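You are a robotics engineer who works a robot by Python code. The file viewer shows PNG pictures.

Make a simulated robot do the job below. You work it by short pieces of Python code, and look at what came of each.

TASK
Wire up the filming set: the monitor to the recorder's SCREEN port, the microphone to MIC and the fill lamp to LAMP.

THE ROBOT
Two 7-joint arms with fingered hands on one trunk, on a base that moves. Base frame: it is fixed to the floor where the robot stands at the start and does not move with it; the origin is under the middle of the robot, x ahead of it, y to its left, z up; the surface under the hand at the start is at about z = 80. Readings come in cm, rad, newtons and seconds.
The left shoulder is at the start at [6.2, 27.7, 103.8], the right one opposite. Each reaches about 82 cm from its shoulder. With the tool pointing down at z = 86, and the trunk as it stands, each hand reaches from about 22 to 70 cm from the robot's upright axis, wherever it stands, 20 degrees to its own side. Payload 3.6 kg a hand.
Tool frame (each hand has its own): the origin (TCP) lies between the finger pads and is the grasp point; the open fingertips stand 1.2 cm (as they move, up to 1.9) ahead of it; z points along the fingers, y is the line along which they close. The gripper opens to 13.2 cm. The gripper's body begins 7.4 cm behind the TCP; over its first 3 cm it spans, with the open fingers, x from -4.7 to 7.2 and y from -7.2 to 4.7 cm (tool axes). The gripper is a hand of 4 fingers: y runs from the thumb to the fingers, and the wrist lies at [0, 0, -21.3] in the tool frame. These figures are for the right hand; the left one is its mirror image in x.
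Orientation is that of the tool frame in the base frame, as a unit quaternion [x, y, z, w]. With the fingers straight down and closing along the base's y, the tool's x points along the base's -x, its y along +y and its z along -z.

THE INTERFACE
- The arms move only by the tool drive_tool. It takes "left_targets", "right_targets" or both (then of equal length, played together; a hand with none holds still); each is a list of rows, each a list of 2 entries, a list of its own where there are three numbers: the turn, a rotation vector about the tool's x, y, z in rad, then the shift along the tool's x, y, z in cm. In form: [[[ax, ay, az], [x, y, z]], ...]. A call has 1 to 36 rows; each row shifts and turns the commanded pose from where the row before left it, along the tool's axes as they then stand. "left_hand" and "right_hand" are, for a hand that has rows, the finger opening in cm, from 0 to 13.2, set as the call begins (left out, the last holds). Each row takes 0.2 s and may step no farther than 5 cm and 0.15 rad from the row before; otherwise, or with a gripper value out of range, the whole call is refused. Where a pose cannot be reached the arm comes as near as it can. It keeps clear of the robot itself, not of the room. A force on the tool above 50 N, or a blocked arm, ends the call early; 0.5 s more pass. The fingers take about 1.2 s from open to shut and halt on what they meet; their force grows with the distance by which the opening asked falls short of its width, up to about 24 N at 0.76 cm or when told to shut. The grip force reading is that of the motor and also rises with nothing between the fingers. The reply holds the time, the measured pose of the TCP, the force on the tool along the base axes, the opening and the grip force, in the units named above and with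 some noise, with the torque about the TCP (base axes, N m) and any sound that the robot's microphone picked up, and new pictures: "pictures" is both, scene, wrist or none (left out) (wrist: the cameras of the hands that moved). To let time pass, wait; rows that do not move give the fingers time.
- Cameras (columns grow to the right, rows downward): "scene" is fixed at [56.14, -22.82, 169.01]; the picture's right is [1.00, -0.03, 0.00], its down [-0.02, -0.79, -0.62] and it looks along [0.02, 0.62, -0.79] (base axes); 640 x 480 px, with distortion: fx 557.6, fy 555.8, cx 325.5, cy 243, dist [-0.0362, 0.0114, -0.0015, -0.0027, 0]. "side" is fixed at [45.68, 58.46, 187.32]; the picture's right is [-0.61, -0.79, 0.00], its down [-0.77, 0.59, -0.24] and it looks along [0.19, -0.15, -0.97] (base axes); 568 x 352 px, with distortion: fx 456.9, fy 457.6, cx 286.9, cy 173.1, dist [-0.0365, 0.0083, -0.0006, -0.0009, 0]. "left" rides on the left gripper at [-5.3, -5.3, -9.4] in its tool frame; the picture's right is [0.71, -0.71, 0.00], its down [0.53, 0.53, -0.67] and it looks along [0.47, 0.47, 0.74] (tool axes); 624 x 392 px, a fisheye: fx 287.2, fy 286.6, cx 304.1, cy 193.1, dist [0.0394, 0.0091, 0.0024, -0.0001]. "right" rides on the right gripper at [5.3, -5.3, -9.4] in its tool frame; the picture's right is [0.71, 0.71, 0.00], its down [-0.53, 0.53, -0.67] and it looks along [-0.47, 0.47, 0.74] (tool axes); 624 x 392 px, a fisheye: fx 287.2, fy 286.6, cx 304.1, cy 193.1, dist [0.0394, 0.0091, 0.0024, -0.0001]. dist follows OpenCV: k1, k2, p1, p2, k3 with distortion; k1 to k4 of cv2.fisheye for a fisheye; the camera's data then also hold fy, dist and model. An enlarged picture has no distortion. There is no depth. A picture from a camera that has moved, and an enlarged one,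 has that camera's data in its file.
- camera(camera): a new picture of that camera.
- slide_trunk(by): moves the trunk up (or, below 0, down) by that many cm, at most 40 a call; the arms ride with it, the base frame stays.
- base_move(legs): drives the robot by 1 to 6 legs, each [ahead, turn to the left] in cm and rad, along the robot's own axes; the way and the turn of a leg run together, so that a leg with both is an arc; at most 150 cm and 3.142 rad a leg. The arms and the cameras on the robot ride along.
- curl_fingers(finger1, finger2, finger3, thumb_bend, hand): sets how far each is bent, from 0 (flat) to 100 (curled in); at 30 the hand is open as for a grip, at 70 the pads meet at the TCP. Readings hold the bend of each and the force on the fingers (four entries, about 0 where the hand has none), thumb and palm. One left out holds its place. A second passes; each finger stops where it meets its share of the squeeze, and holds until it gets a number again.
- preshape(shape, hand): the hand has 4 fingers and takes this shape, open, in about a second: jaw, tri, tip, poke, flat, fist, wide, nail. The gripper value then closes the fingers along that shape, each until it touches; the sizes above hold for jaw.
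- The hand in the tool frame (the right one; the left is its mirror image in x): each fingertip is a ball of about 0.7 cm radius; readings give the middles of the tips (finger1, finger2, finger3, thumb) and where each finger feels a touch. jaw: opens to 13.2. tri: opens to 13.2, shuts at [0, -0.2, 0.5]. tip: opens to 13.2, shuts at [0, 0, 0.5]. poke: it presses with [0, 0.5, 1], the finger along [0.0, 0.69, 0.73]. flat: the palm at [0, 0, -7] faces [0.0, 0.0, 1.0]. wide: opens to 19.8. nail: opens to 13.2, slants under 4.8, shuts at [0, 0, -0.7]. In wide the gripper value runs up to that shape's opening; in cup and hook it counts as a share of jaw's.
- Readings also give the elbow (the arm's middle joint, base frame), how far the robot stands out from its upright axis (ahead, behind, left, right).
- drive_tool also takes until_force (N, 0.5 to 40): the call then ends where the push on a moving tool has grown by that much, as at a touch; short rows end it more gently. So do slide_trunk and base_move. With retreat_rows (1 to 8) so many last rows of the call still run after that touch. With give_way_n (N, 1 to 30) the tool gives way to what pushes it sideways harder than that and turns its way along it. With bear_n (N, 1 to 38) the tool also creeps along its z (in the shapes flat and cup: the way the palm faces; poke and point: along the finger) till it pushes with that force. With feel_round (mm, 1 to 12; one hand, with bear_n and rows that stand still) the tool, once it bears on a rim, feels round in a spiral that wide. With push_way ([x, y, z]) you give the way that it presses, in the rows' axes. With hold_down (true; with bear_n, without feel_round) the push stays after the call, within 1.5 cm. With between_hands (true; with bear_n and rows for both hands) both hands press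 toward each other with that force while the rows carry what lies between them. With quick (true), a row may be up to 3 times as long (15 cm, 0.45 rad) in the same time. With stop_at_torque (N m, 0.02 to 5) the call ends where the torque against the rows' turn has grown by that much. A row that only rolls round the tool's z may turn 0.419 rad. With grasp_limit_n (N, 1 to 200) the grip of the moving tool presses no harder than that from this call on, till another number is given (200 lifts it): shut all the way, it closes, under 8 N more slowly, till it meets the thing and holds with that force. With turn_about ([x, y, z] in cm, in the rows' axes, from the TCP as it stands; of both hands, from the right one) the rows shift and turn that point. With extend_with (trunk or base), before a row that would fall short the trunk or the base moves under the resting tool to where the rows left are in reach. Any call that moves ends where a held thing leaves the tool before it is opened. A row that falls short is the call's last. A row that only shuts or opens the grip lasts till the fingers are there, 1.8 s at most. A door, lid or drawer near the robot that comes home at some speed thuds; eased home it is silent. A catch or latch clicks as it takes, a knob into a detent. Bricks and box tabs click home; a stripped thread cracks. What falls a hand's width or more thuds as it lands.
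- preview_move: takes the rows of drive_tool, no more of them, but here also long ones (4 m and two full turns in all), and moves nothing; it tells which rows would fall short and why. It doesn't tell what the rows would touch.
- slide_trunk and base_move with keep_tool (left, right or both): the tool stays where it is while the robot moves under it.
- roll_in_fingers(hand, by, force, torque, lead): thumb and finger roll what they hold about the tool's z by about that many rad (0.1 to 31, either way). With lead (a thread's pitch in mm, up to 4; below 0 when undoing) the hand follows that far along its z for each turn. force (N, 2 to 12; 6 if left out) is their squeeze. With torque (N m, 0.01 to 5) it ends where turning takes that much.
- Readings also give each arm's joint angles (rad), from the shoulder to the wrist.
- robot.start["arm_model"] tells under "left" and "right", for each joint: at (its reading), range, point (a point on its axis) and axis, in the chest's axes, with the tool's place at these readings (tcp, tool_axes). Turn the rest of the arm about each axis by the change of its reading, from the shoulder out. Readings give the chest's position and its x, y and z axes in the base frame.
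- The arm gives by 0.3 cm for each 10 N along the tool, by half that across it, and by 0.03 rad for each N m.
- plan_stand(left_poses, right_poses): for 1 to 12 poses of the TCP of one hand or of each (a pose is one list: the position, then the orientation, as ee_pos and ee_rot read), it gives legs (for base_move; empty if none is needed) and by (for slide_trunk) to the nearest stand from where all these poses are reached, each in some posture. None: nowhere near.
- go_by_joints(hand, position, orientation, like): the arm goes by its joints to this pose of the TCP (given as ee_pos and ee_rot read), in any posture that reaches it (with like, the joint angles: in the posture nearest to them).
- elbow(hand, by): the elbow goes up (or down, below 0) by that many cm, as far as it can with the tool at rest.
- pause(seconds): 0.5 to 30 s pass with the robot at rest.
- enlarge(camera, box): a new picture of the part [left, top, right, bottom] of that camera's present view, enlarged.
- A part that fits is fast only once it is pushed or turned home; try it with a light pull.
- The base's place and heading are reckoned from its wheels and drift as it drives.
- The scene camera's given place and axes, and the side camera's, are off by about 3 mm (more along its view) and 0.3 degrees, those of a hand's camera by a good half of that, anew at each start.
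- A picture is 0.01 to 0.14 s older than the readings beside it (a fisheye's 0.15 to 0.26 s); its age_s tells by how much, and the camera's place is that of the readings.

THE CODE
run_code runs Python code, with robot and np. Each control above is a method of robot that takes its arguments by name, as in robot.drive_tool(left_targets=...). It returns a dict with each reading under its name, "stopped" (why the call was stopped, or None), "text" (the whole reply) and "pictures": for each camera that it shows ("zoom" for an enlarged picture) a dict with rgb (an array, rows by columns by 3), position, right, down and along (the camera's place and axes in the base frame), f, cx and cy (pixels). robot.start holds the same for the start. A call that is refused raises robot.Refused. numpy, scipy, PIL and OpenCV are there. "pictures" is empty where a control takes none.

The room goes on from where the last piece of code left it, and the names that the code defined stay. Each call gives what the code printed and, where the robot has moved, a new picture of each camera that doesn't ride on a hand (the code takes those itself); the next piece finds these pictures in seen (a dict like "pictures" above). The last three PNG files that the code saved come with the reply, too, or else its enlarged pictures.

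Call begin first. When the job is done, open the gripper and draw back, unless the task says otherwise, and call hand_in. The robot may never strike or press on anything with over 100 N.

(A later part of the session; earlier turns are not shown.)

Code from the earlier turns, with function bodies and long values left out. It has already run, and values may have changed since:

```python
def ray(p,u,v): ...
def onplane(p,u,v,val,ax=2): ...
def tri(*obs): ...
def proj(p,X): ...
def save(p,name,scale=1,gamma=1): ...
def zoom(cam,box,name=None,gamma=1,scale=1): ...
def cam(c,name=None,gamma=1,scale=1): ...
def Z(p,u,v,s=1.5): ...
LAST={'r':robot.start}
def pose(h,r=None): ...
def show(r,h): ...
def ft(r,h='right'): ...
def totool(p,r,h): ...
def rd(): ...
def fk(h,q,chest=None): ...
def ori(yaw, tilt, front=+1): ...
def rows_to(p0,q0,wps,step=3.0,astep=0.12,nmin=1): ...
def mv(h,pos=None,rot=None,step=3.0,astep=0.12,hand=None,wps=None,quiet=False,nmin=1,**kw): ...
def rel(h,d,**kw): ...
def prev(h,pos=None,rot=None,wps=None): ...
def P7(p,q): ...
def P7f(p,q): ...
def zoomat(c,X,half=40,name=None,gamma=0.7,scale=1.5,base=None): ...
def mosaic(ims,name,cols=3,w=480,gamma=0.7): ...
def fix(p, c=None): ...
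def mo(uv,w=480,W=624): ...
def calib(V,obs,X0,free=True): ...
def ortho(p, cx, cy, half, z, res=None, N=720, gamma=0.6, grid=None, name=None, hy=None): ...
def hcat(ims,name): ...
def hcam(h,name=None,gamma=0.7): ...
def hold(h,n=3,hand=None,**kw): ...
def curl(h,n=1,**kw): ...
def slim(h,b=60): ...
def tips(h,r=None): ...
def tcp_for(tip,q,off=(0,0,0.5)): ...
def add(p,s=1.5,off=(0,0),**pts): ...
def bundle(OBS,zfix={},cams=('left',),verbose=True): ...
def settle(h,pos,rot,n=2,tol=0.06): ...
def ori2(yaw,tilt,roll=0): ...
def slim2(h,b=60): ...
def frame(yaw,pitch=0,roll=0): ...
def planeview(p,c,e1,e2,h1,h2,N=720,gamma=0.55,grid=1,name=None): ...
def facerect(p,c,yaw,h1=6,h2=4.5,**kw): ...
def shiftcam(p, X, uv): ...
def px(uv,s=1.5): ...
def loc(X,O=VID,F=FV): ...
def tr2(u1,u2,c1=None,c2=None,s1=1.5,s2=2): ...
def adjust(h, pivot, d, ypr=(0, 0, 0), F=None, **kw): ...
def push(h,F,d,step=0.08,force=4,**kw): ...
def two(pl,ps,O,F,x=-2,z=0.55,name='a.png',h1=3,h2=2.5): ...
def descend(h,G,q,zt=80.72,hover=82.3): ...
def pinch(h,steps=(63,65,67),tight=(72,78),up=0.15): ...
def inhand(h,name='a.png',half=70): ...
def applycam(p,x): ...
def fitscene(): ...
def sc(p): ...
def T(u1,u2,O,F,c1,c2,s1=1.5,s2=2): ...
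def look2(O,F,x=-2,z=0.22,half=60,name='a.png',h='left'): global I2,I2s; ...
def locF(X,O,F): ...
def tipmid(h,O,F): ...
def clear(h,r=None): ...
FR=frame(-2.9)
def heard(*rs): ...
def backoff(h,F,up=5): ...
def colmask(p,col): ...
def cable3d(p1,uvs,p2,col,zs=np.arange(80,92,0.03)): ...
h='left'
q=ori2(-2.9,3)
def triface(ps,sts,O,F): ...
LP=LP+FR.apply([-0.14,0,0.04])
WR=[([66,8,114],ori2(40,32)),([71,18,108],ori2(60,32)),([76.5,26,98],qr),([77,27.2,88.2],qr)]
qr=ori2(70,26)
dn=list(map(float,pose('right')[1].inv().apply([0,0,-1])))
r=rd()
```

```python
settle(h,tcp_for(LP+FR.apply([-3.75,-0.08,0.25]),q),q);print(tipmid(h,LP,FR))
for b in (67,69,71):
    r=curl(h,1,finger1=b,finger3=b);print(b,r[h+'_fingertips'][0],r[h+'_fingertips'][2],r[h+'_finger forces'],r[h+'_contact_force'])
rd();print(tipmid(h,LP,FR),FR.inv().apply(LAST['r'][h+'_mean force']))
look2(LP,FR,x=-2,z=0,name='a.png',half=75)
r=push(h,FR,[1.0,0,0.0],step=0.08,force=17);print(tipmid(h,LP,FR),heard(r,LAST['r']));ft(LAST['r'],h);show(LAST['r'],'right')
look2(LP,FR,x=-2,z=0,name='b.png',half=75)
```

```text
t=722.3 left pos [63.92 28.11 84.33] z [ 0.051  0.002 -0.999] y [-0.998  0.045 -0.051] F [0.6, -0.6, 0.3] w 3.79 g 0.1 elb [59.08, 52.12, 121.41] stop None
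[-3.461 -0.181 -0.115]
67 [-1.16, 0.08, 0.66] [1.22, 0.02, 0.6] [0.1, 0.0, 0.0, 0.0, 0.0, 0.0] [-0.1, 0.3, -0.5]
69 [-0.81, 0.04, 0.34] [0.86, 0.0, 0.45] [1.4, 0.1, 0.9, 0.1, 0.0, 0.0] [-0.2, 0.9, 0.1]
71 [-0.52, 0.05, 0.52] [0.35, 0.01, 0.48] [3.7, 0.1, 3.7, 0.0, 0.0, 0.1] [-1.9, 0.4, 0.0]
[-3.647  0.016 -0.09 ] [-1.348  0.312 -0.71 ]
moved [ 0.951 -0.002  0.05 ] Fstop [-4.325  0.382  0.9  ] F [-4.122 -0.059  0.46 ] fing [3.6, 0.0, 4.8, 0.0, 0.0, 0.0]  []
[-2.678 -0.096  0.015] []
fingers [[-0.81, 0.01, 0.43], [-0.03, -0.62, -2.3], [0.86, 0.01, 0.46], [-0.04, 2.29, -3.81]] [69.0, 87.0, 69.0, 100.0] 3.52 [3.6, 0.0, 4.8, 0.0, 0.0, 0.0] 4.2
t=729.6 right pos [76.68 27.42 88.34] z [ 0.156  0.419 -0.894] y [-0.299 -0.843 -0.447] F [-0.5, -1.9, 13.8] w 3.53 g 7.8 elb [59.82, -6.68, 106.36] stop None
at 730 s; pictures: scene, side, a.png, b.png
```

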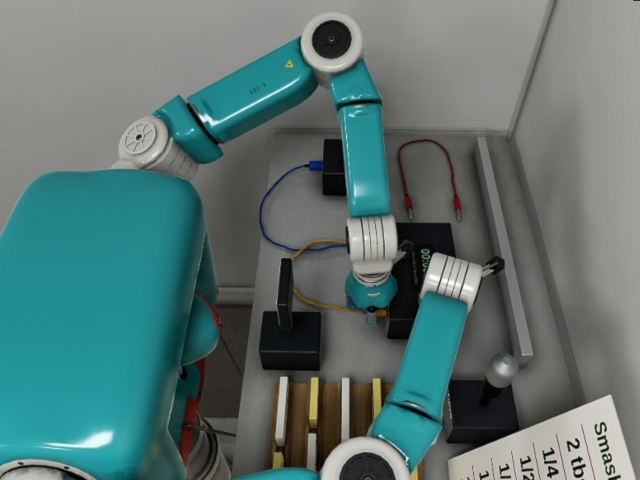

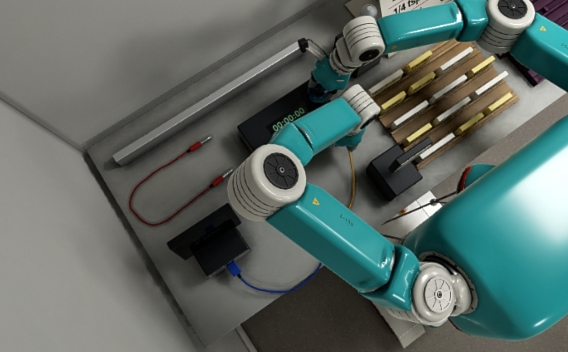

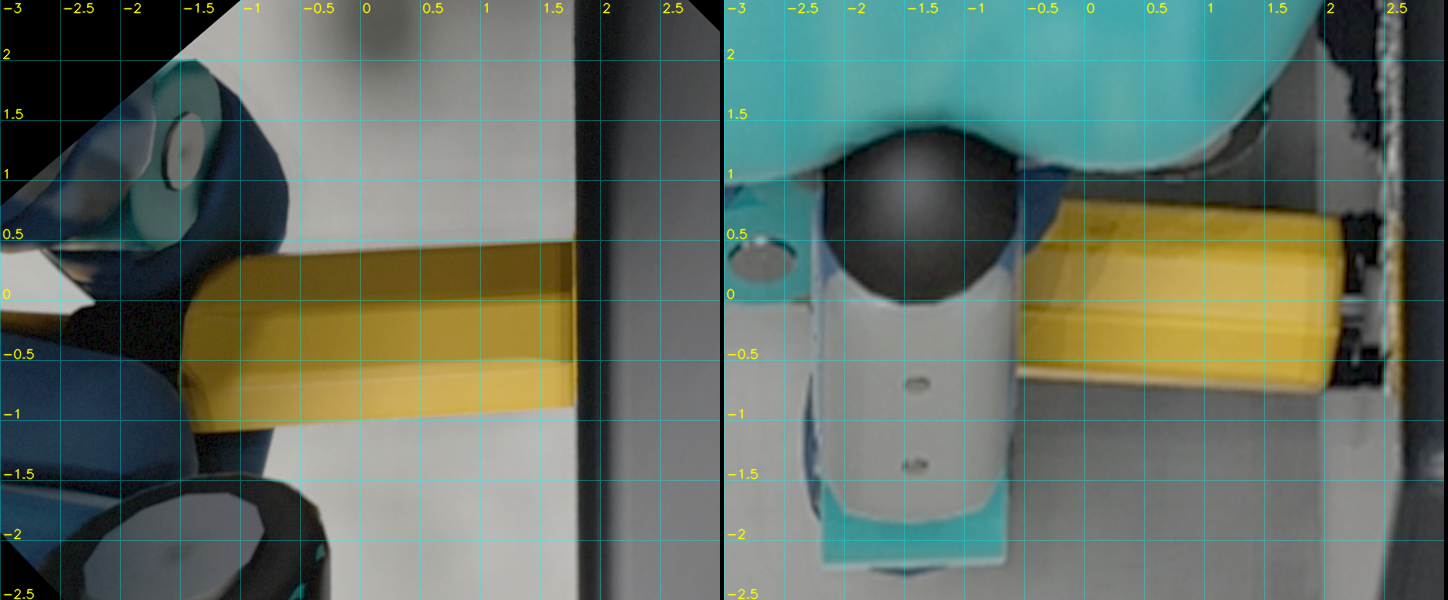

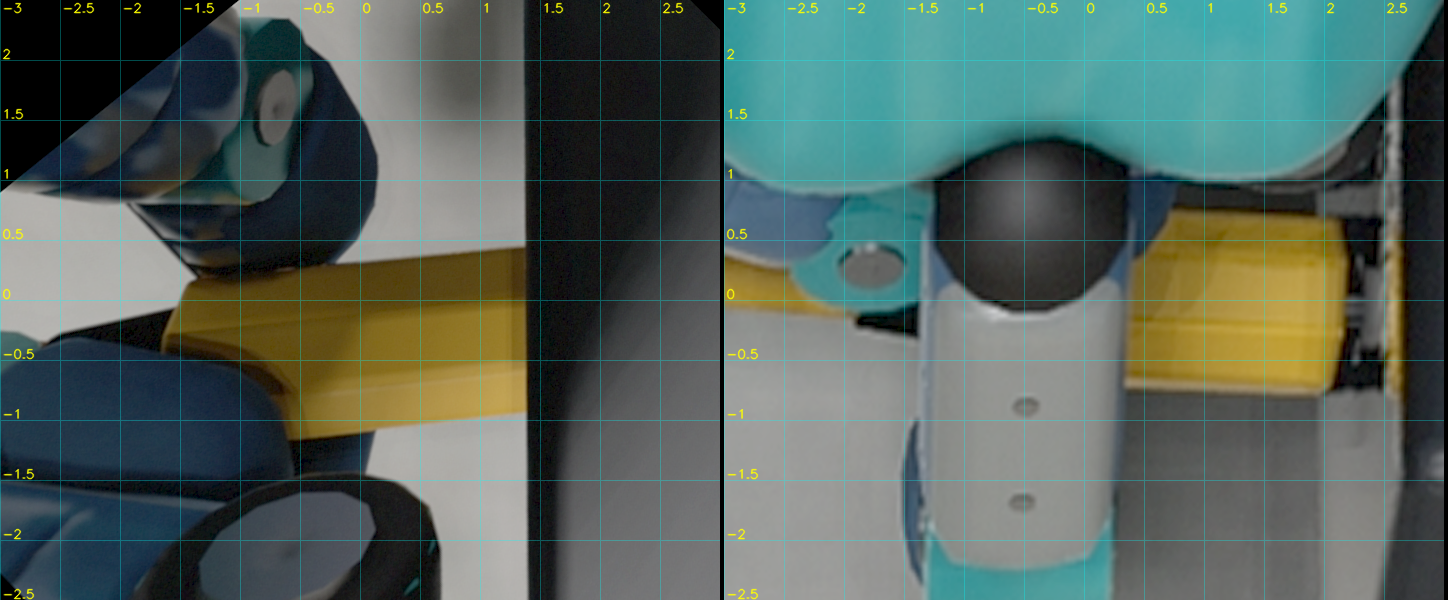

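```python
r=curl(h,2,finger1=63,finger3=63)
r=mv(h,tcp_for(LP+FR.apply([-3.9,-0.05,1.2]),q),q,step=0.3,until_force=3,quiet=True)
def goto_tip(h,O,F,loc,q,n=4,tol=0.07,step=0.3):
    loc=np.array(loc,float);corr=np.zeros(3)
    for i in range(n):
        r=mv(h,tcp_for(O+F.apply(loc+corr),q),q,step=step,nmin=3,quiet=True);rd()
        p,qq=pose(h);e=loc-F.inv().apply(p+qq.apply([0,0,0.5])-O)
        if np.abs(e).max()<tol: break
        corr=0.7*e
    print('tip at',loc-e,'tries',i+1)
goto_tip(h,LP,FR,[-3.8,-0.08,0.35],q)
look2(LP,FR,x=-2,z=0,name='a.png',half=75)
for b in (67,69,71,73):
    r=curl(h,1,finger1=b,finger3=b);print(b,r[h+'_fingertips'][0],r[h+'_fingertips'][2],r[h+'_finger forces'],r[h+'_contact_force'])
rd();print(tipmid(h,LP,FR),FR.inv().apply(LAST['r'][h+'_mean force']))
look2(LP,FR,x=-2,z=0,name='b.png',half=75)
```

```text
tip at [-3.802 -0.143  0.381] tries 1
67 [-1.22, -0.01, 0.52] [1.23, 0.0, 0.58] [0.0, 0.0, 0.0, 0.1, 0.1, 0.0] [-0.3, 0.0, -0.3]
69 [-0.89, 0.02, 0.46] [0.95, -0.03, 0.58] [1.8, 0.0, 1.6, 0.1, 0.0, 0.0] [-0.6, 0.6, -0.5]
71 [-0.92, -0.04, 0.7] [0.64, 0.02, 0.52] [5.4, 0.1, 5.2, 0.0, 0.1, 0.1] [-0.4, -0.1, -0.1]
73 [-0.94, -0.01, 0.64] [0.61, -0.02, 0.37] [4.3, 0.0, 4.5, 0.0, 0.1, 0.1] [-0.1, -1.1, -0.3]
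[-3.813  0.112  0.384] [-0.446 -0.493  0.55 ]
at 740 s; pictures: scene, side, a.png, b.png
```

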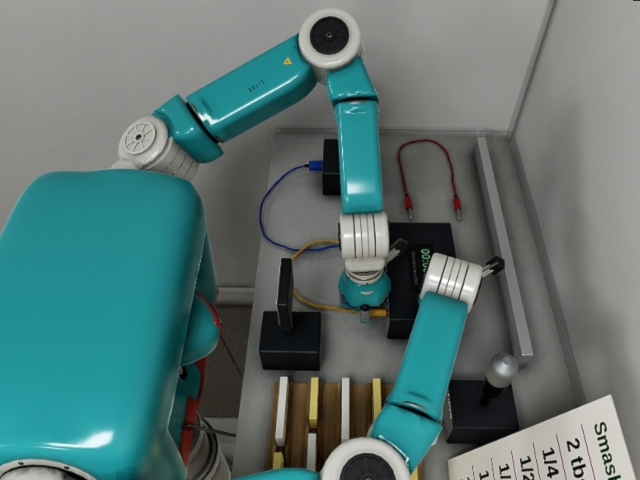

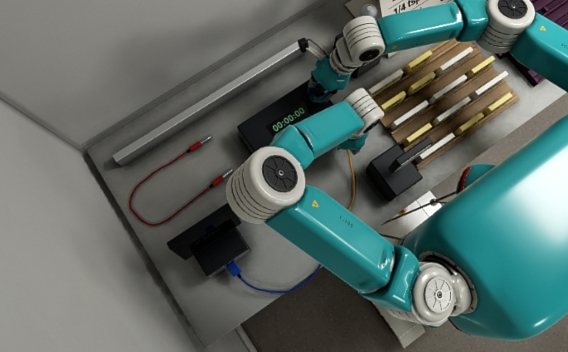

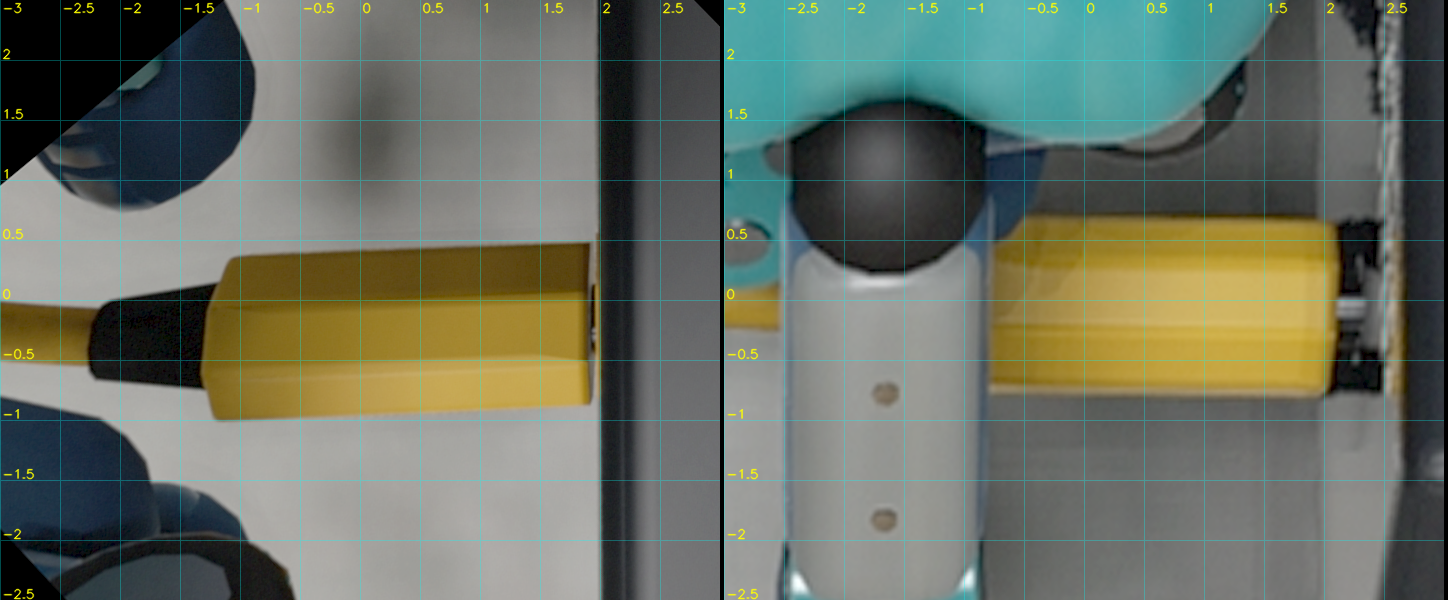

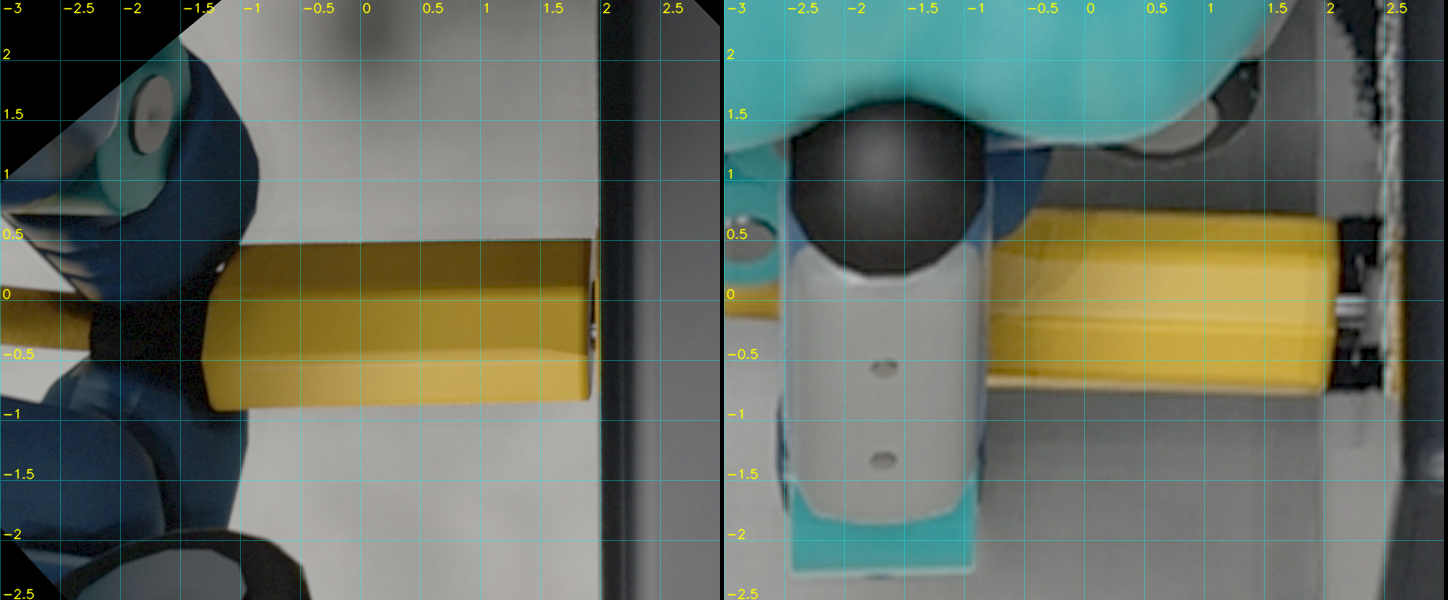

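```python
r=push(h,FR,[1.1,0,0.0],step=0.15,force=17);print(tipmid(h,LP,FR),heard(r,LAST['r']));ft(LAST['r'],h);show(LAST['r'],'right')
look2(LP,FR,x=-2,z=0,name='b.png',half=75)
```

```text
moved [ 0.678  0.054 -0.03 ] Fstop [-12.279  -0.722  -0.1  ] F [-10.483  -1.192   0.17 ] fing [5.7, 0.0, 11.3, 0.0, 0.0, 0.0]  ['heard: snap']
[-3.145  0.367  0.373] ['heard: snap']
fingers [[-1.29, 0.03, 0.62], [-0.08, -0.62, -2.19], [0.4, 0.01, 0.33], [0.0, 2.29, -3.77]] [66.0, 87.0, 72.0, 100.0] 3.68 [5.7, 0.0, 11.3, 0.0, 0.0, 0.0] 8.2
t=742.2 right pos [76.76 27.39 88.32] z [ 0.16   0.419 -0.894] y [-0.3   -0.842 -0.448] F [2.8, -0.8, 15.0] w 3.48 g 8.3 elb [59.85, -7.05, 106.33] stop None
at 742 s; pictures: scene, side, b.png
```

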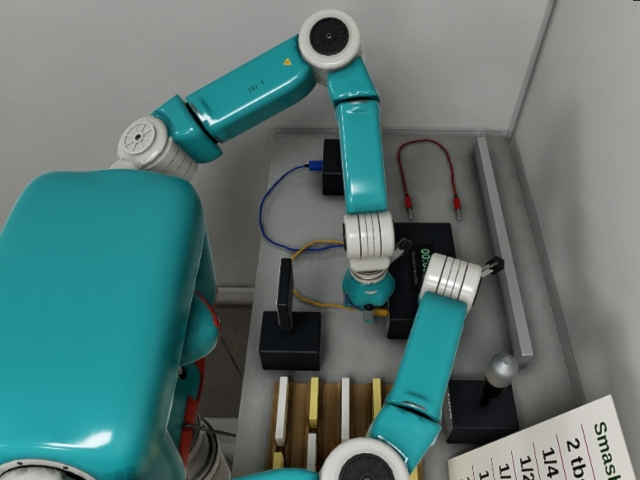

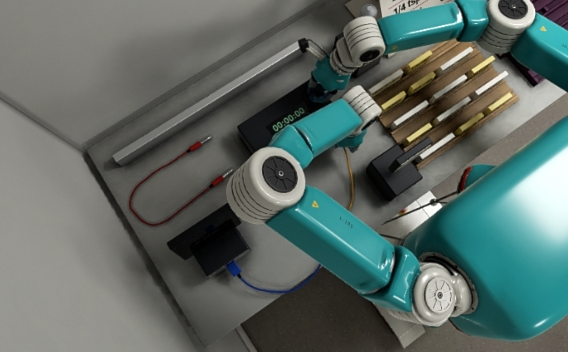

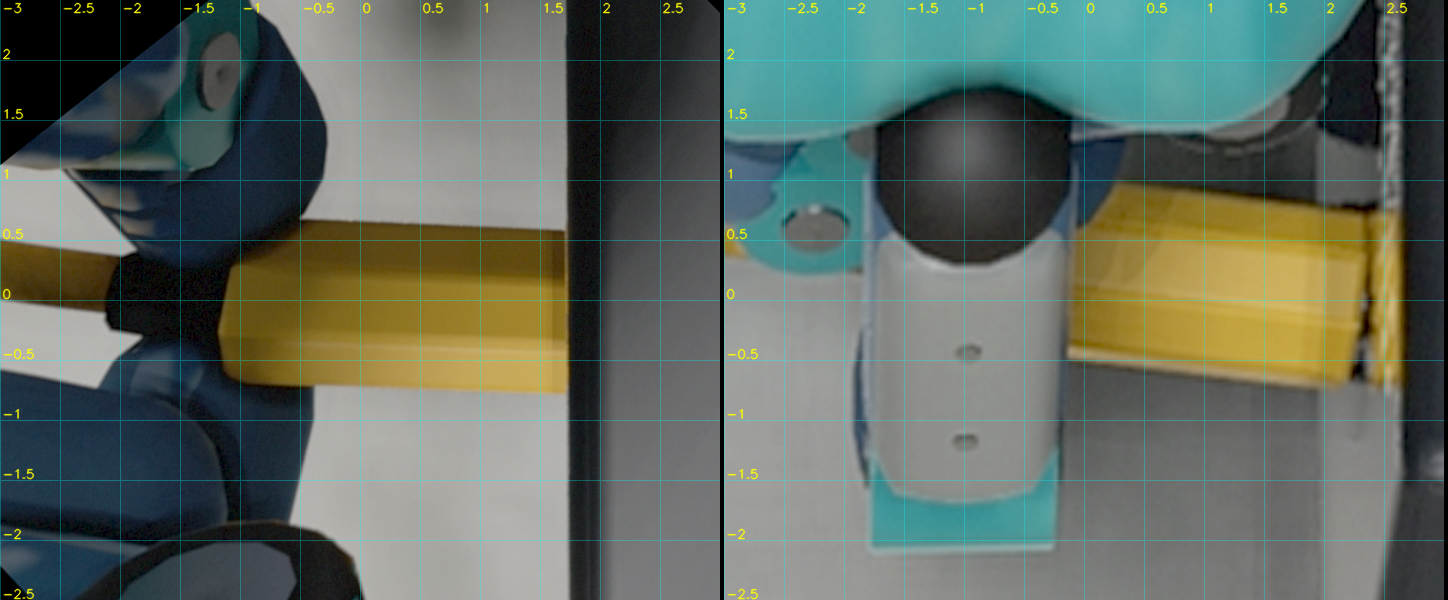

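```python
r=push(h,FR,[0.4,-0.28,-0.08],step=0.1,force=14);print(tipmid(h,LP,FR),heard(r,LAST['r']));ft(LAST['r'],h)
look2(LP,FR,x=-2,z=0,name='a.png',half=75)
r=push(h,FR,[-0.5,0,0],step=0.15,force=40)
r=curl(h,2,finger1=62,finger3=62);print(heard(r))
r=push(h,FR,[-1.0,0,4],step=0.8,force=4)
look2(LP,FR,x=-2,z=0,name='b.png',half=75)
```

```text
moved [ 0.04  -0.198 -0.13 ] Fstop [-15.456   0.719  -0.4  ] F [-15.755   0.283   0.04 ] fing [10.3, 0.0, 8.6, 0.1, 0.0, 0.0]  []
[-3.09   0.159  0.26 ] []
fingers [[-1.29, 0.03, 0.62], [0.04, -0.56, -2.16], [0.42, -0.03, 0.3], [0.0, 2.29, -3.77]] [66.0, 87.0, 72.0, 100.0] 3.66 [10.3, 0.0, 8.6, 0.1, 0.0, 0.0] 9.6
moved [ 0.075 -0.297  0.1  ] Fstop [-7.306 -0.07   0.   ] F [-6.479  0.012 -0.13 ] fing [7.0, 0.0, 5.8, 0.0, 0.0, 0.0]  []
[]
moved [-0.942 -0.178  4.25 ] Fstop [ 0.025 -0.499  0.5  ] F [-0.125  0.104 -0.25 ] fing [0.0, 0.0, 0.0, 0.1, 0.1, 0.1]  []
at 751 s; pictures: scene, side, a.png, b.png
```

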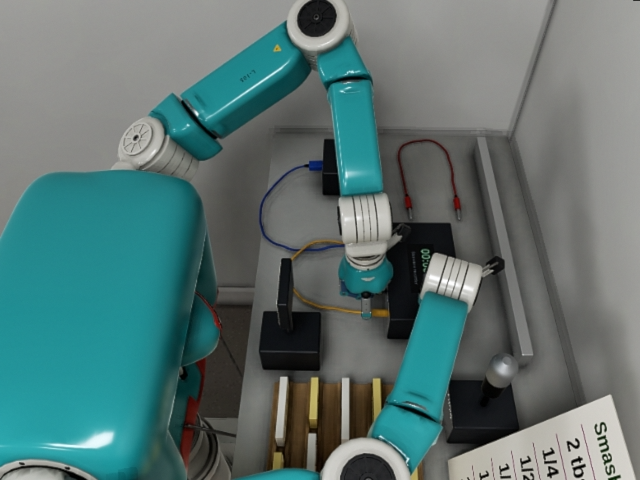

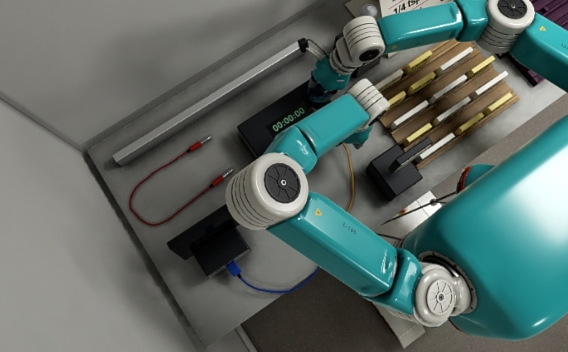

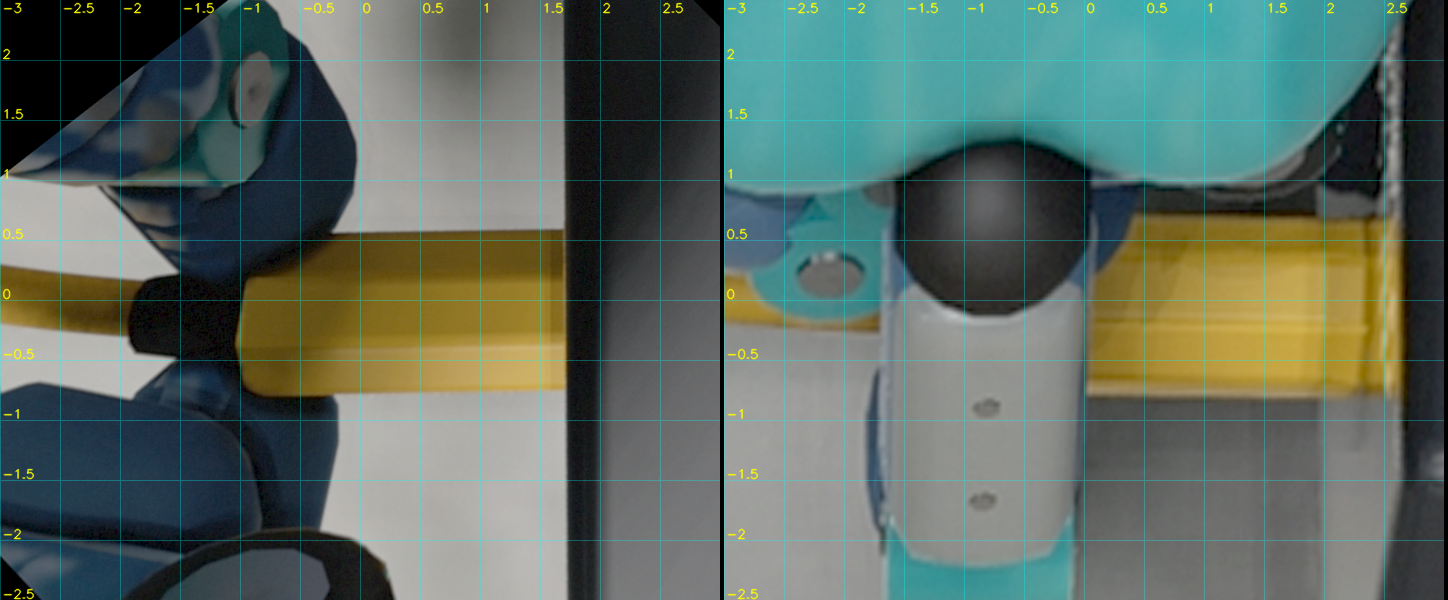

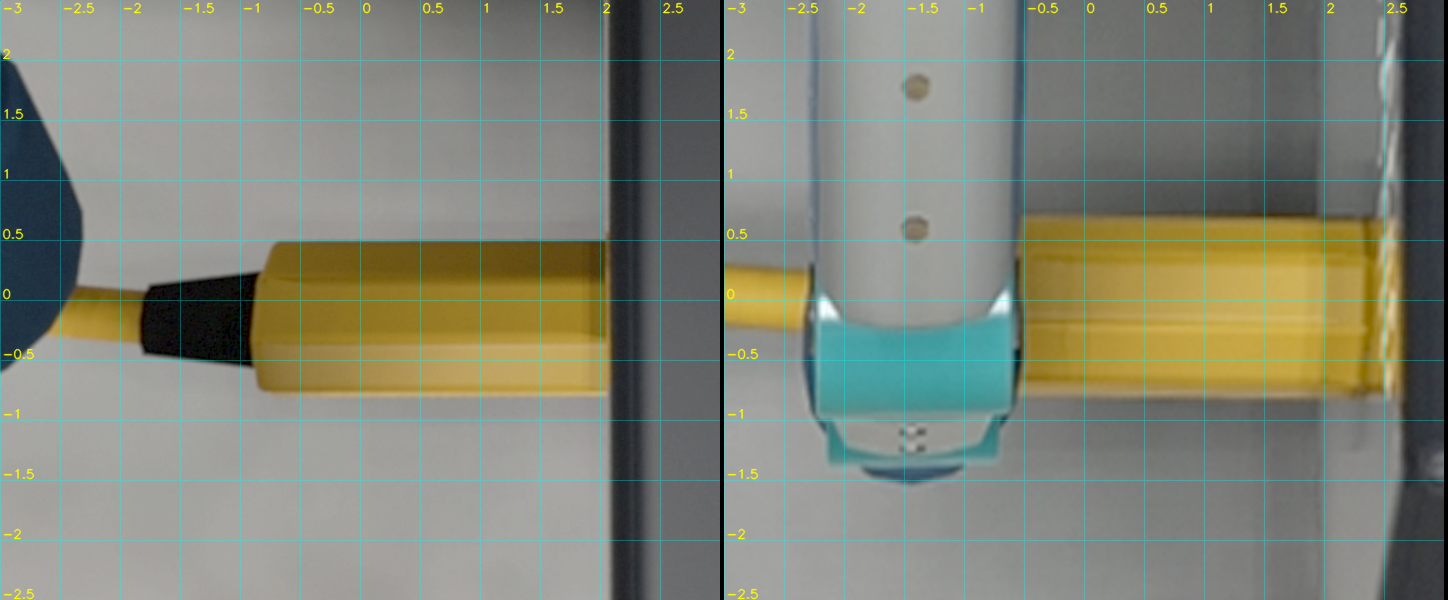

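```python
r=rel('right',[0,0,4],step=0.5);clear('right')
q=ori2(-93,10)
W=[([64,34,96],ori2(-10,8)),([70,46,97],ori2(-55,10)),([74,54.5,93],q),([74,56.5,88],q)]
prev(h,wps=W+[([73.8,57.3,81.3],q)])
for w in W:
    r=mv(h,*w,step=1.5,astep=0.1,until_force=5);clear(h)
    if r['stopped']: break
print(r['left_joint angles'])
IY=hcam('left','a.png');IS=sc(zoomat('scene',[72,53,82],90,'b.png'))
ortho(IY,74,56,5,80.6,name='c.png')
```

```text
t=751.4 right pos [76.61 27.39 88.45] z [ 0.151  0.415 -0.897] y [-0.301 -0.846 -0.441] F [-0.3, -0.3, -0.1] w 3.53 g 0.1 elb [59.87, -6.95, 106.45] stop stopped in row 3 (right hand): the held thing left the tool; the commanded pose is now the measured one
   clear ['fore-mic:5.0', 'fore-sign:4.5', 'wrist-mic:4.3', 'hand-mic:5.0']
every row is in reach
left fingertips at the last pose, as now bent (base frame): [[75.8, 57.0, 80.9], [73.8, 57.0, 83.7], [71.8, 57.2, 80.9], [74.0, 60.1, 84.7]]
t=756.5 left pos [64.06 33.92 96.09] z [ 0.131 -0.026 -0.991] y [-0.976  0.171 -0.133] F [0.3, -0.8, 0.2] w 3.79 g 0.0 elb [51.44, 60.5, 125.57] stop None
   clear []
t=762.4 left pos [69.99 45.84 97.07] z [ 0.102 -0.139 -0.985] y [-0.564  0.808 -0.173] F [0.0, 0.0, -1.2] w 3.79 g 0.0 elb [45.67, 67.57, 121.59] stop None
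   clear []
t=767.0 left pos [74.06 54.71 92.96] z [-0.004 -0.171 -0.985] y [ 0.052  0.984 -0.171] F [-0.6, -0.5, 0.4] w 3.75 g 0.0 elb [47.18, 67.99, 118.56] stop None
   clear ['hand-screen:3.2']
t=769.6 left pos [73.98 56.41 87.98] z [-0.006 -0.179 -0.984] y [ 0.05   0.983 -0.179] F [-0.5, 0.3, -0.9] w 3.79 g 0.1 elb [47.45, 68.5, 117.34] stop None
   clear ['hand-screen:2.4']
[1.672, 1.497, -1.808, 1.611, -1.096, 1.196, -1.283]
at 770 s; pictures: scene, side, a.png, b.png, c.png
```

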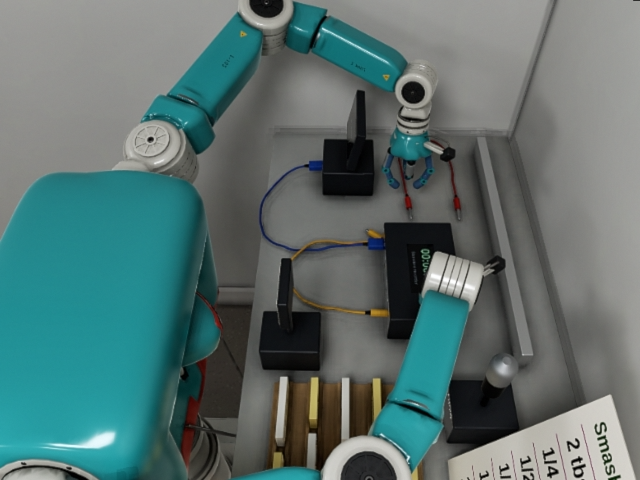

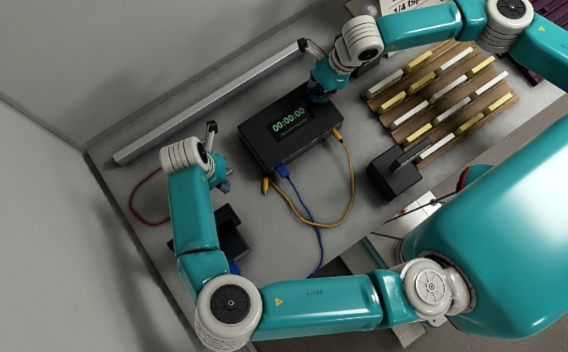

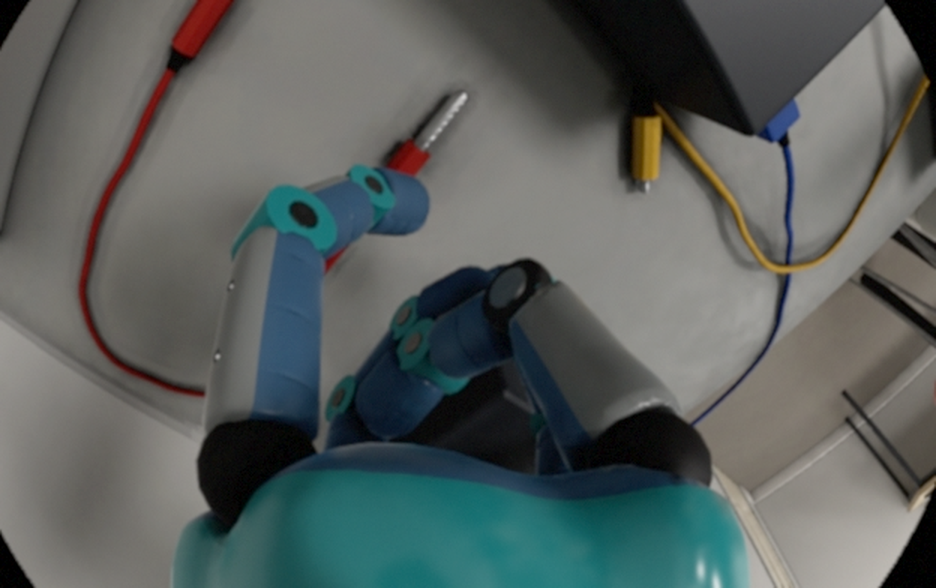

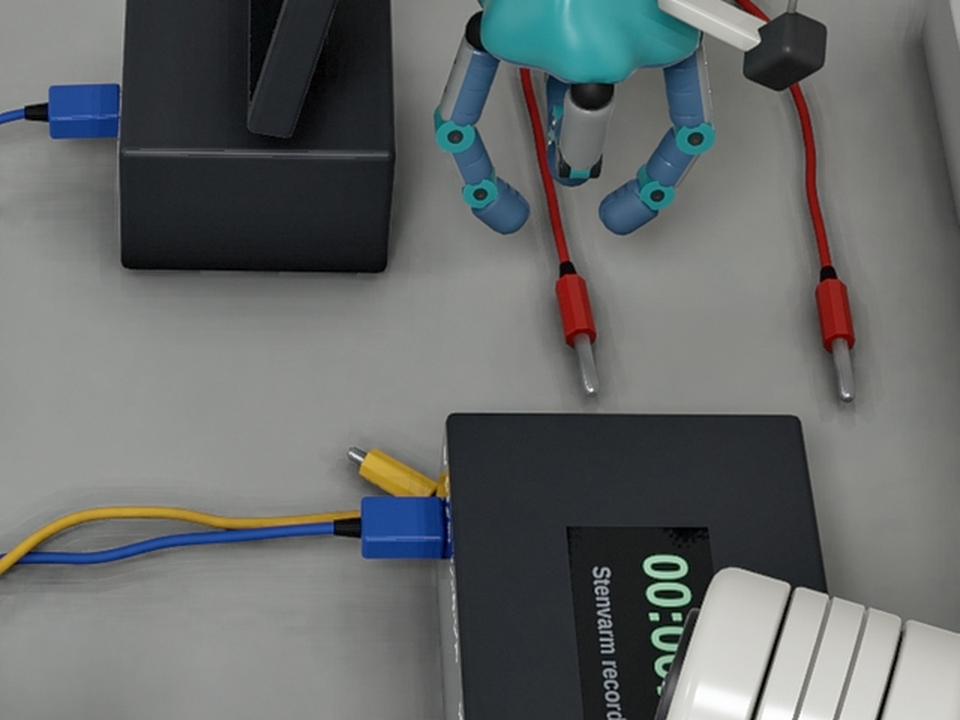

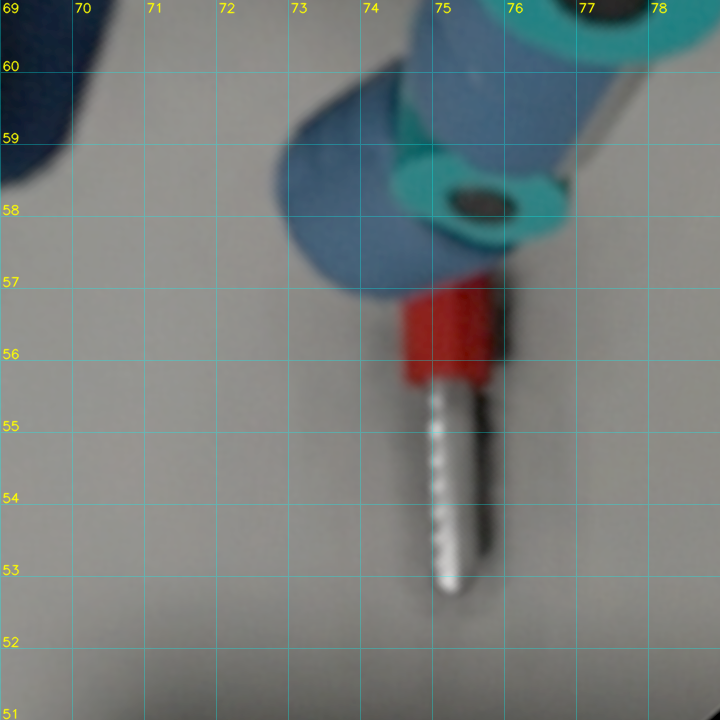

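```python
r=rel('right',[0,0,4],step=0.5);clear('right')
r=curl(h,1,finger1=63,finger3=63)
q=ori2(-88,10);O=np.array([75.2,57.15,80.6])
settle(h,tcp_for(O+[0,0.3,3.5],q),q);clear(h)
IY=zoomat('left',O+[0,-1,0],80);IS=sc(zoomat('scene',O,53))
two(IY,IS,O,frame(-88),x=1,z=0,name='a.png',h1=4)
```

```text
t=771.7 right pos [76.69 27.6  92.22] z [ 0.151  0.415 -0.897] y [-0.301 -0.846 -0.441] F [0.7, 0.0, -0.4] w 3.54 g 0.1 elb [59.91, -6.6, 109.06] stop None
   clear ['fore-sign:4.6']
t=775.6 left pos [75.04 57.59 84.49] z [ 0.003 -0.173 -0.985] y [-0.032  0.984 -0.173] F [0.5, 1.0, 0.0] w 3.76 g 0.0 elb [48.33, 68.16, 115.68] stop None
   clear ['fore-screen:5.0', 'wrist-screen:4.8', 'hand-screen:3.6']
at 776 s; pictures: scene, side, a.png
```

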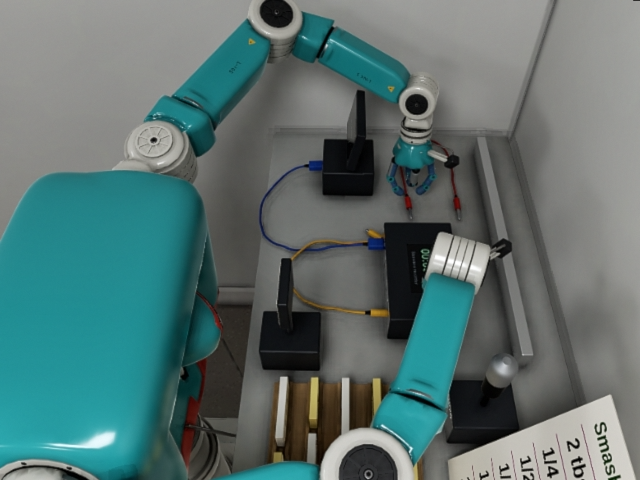

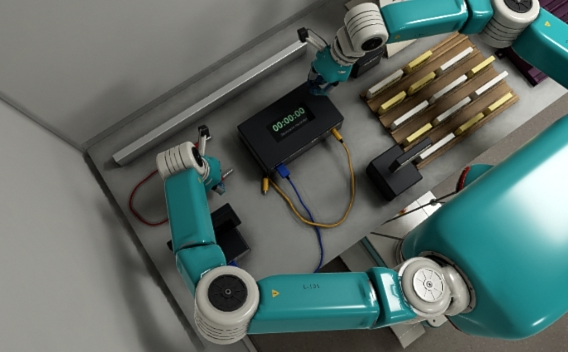

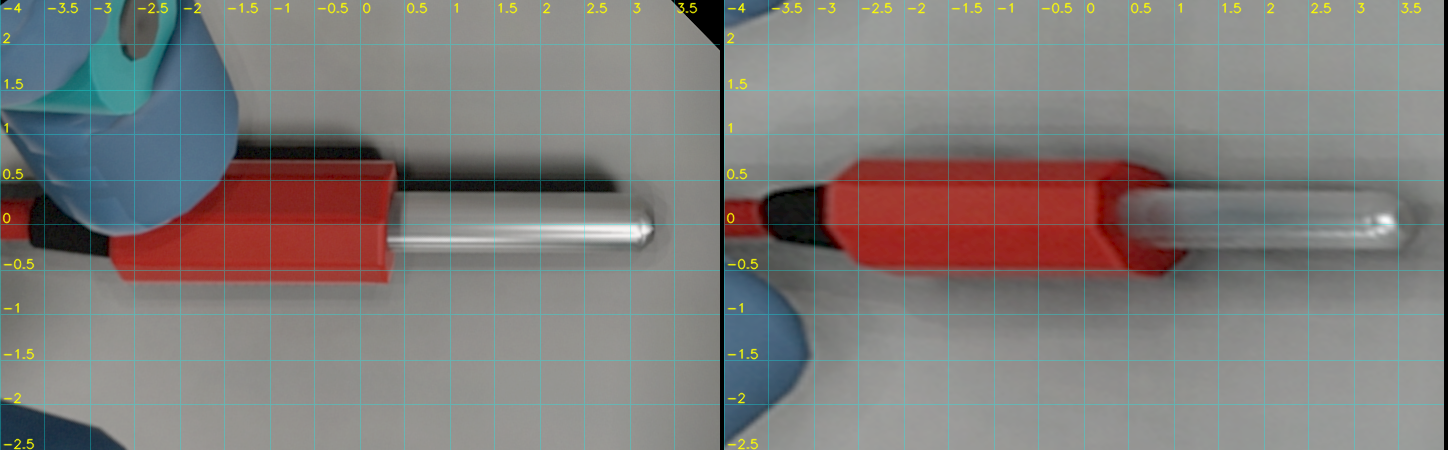

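```python
F=frame(-88);G=(O+F.apply([-0.2,0.05,0]))[:2]
descend(h,G,q);clear(h)
pinch(h,steps=(65,67,69,70),tight=(73,78),up=0.10)
show(LAST['r'],h)
inhand(h,'a.png',90);zoomat('scene',[75.2,57,82],40,'b.png')
```

```text
t=778.8 left pos [75.21 57.31 82.95] z [ 0.003 -0.171 -0.985] y [-0.034  0.985 -0.171] F [0.3, 0.4, 0.1] w 3.79 g 0.0 elb [49.19, 67.84, 115.18] stop None
t=782.0 left pos [75.23 57.56 81.43] z [ 0.007 -0.171 -0.985] y [-0.034  0.985 -0.171] F [0.1, -0.3, 0.5] w 3.76 g 0.2 elb [49.62, 68.01, 114.42] stop None
[[77.113 57.526 80.982]
 [73.455 57.41  80.977]]
fingers [[-1.88, -0.02, 0.46], [0.01, -0.61, -2.23], [1.78, -0.01, 0.46], [0.0, 2.29, -3.77]] [63.0, 87.0, 63.0, 100.0] 3.76 [0.0, 0.0, 0.5, 0.1, 0.0, 0.1] 0.2
   clear ['fore-screen:2.5', 'wrist-screen:3.2', 'hand-screen:3.6']
65 [-1.51, 0.03, 0.51] [1.45, -0.02, 0.59] [0.0, 0.0, 0.0, 0.0, 0.0, 0.0] [-0.2, -0.2, -1.0]
67 [-1.16, -0.02, 0.52] [1.17, 0.05, 0.51] [1.3, 0.0, 1.2, 0.0, 0.1, 0.1] [-0.1, -0.4, 0.3]
69 [-1.07, 0.07, 0.69] [1.14, -0.02, 0.61] [4.2, 0.0, 4.4, 0.0, 0.0, 0.0] [-0.3, 0.0, 3.5]
70 [-1.07, 0.07, 0.69] [1.14, -0.02, 0.61] [4.9, 0.0, 5.3, 0.0, 0.0, 0.0] [-0.3, -0.2, 2.8]
[-1.07, 0.07, 0.69] [1.14, -0.02, 0.61] [4.0, 0.0, 3.9, 0.0, 0.0, 0.1] [0.3, 0.0, -0.5]
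fingers [[-0.92, -0.03, 0.52], [-0.06, -0.58, -2.32], [0.97, -0.03, 0.63], [-0.01, 2.29, -3.74]] [67.0, 87.0, 67.0, 100.0] 3.59 [6.2, 0.0, 6.4, 0.0, 0.0, 0.0] 6.1
t=793.3 left pos [75.24 57.68 83.28] z [ 0.007 -0.171 -0.985] y [-0.034  0.985 -0.171] F [-0.4, 0.1, -1.0] w 3.59 g 6.1 elb [49.17, 68.1, 115.52] stop None
at 793 s; pictures: scene, side, a.png, b.png
```

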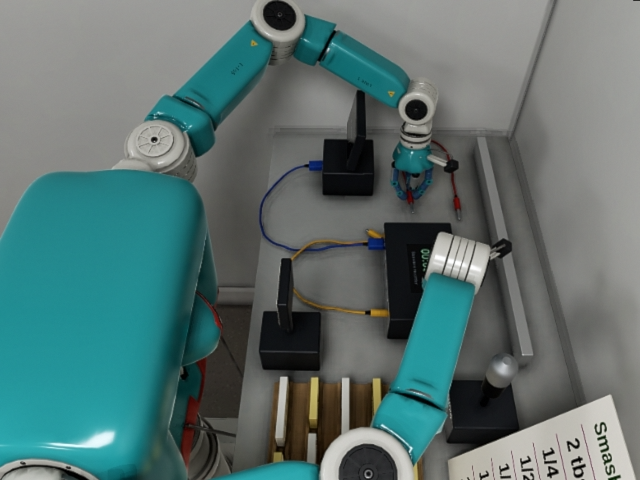

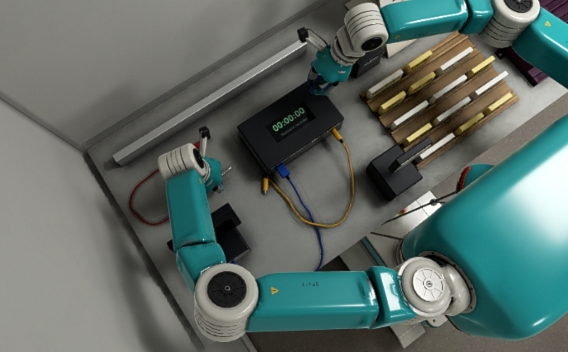

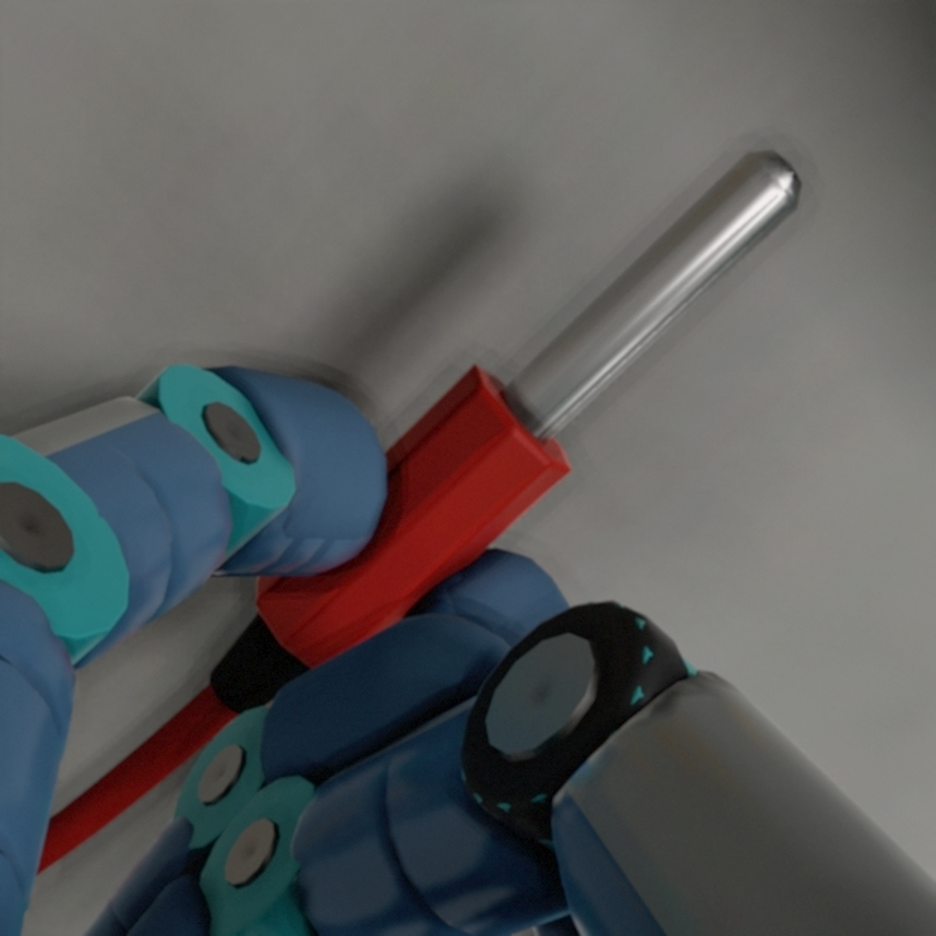

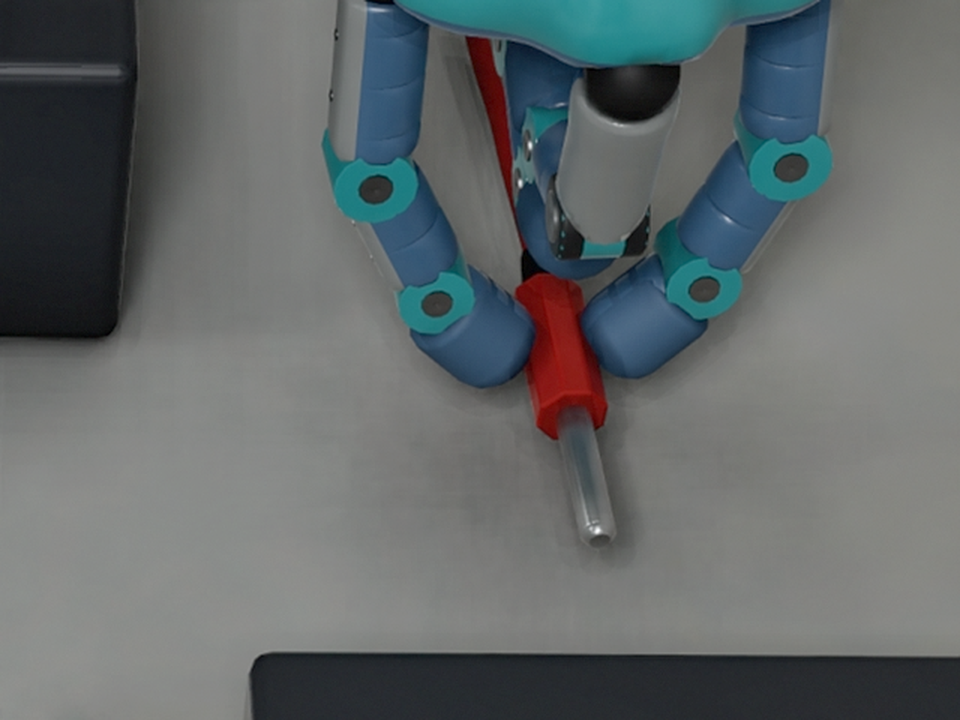

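```python
def carry(h,W,step=0.6,astep=0.05,fmin=3):
    for w in W:
        r=mv(h,*w,step=step,astep=astep,until_force=4,quiet=True);rd();r2=LAST['r']
        print(np.round(pose(h)[0],1),r2[h+'_finger forces'][:3],r2[h+'_fingertips'][0],r2[h+'_mean force'],heard(r,r2));clear(h)
        if r['stopped'] or r2[h+'_grasp_force']<fmin: print('HALT');return False
    return True
W=[([75,56,89.5],ori2(-88,10)),([72,48.5,90.5],ori2(-95,10)),([64,45,90.5],ori2(-90,10))]
carry(h,W)
inhand(h,'a.png',90);cam('scene','b.png',0.7,1.5)
```

```text
[74.9 55.8 89.6] [6.1, 0.0, 6.2] [-0.92, -0.03, 0.52] [0.09, -0.22, 0.01] []
   clear ['hand-screen:3.4']
[72.1 48.6 90.5] [6.1, 0.0, 6.3] [-0.92, -0.03, 0.52] [-0.01, 0.08, -0.13] []
   clear ['hand-screen:4.7']
[63.7 45.  90.4] [6.0, 0.0, 6.0] [-0.92, -0.03, 0.52] [0.01, -0.16, 0.27] []
   clear ['elbow-wall:5.4']
at 806 s; pictures: scene, side, a.png, b.png
```

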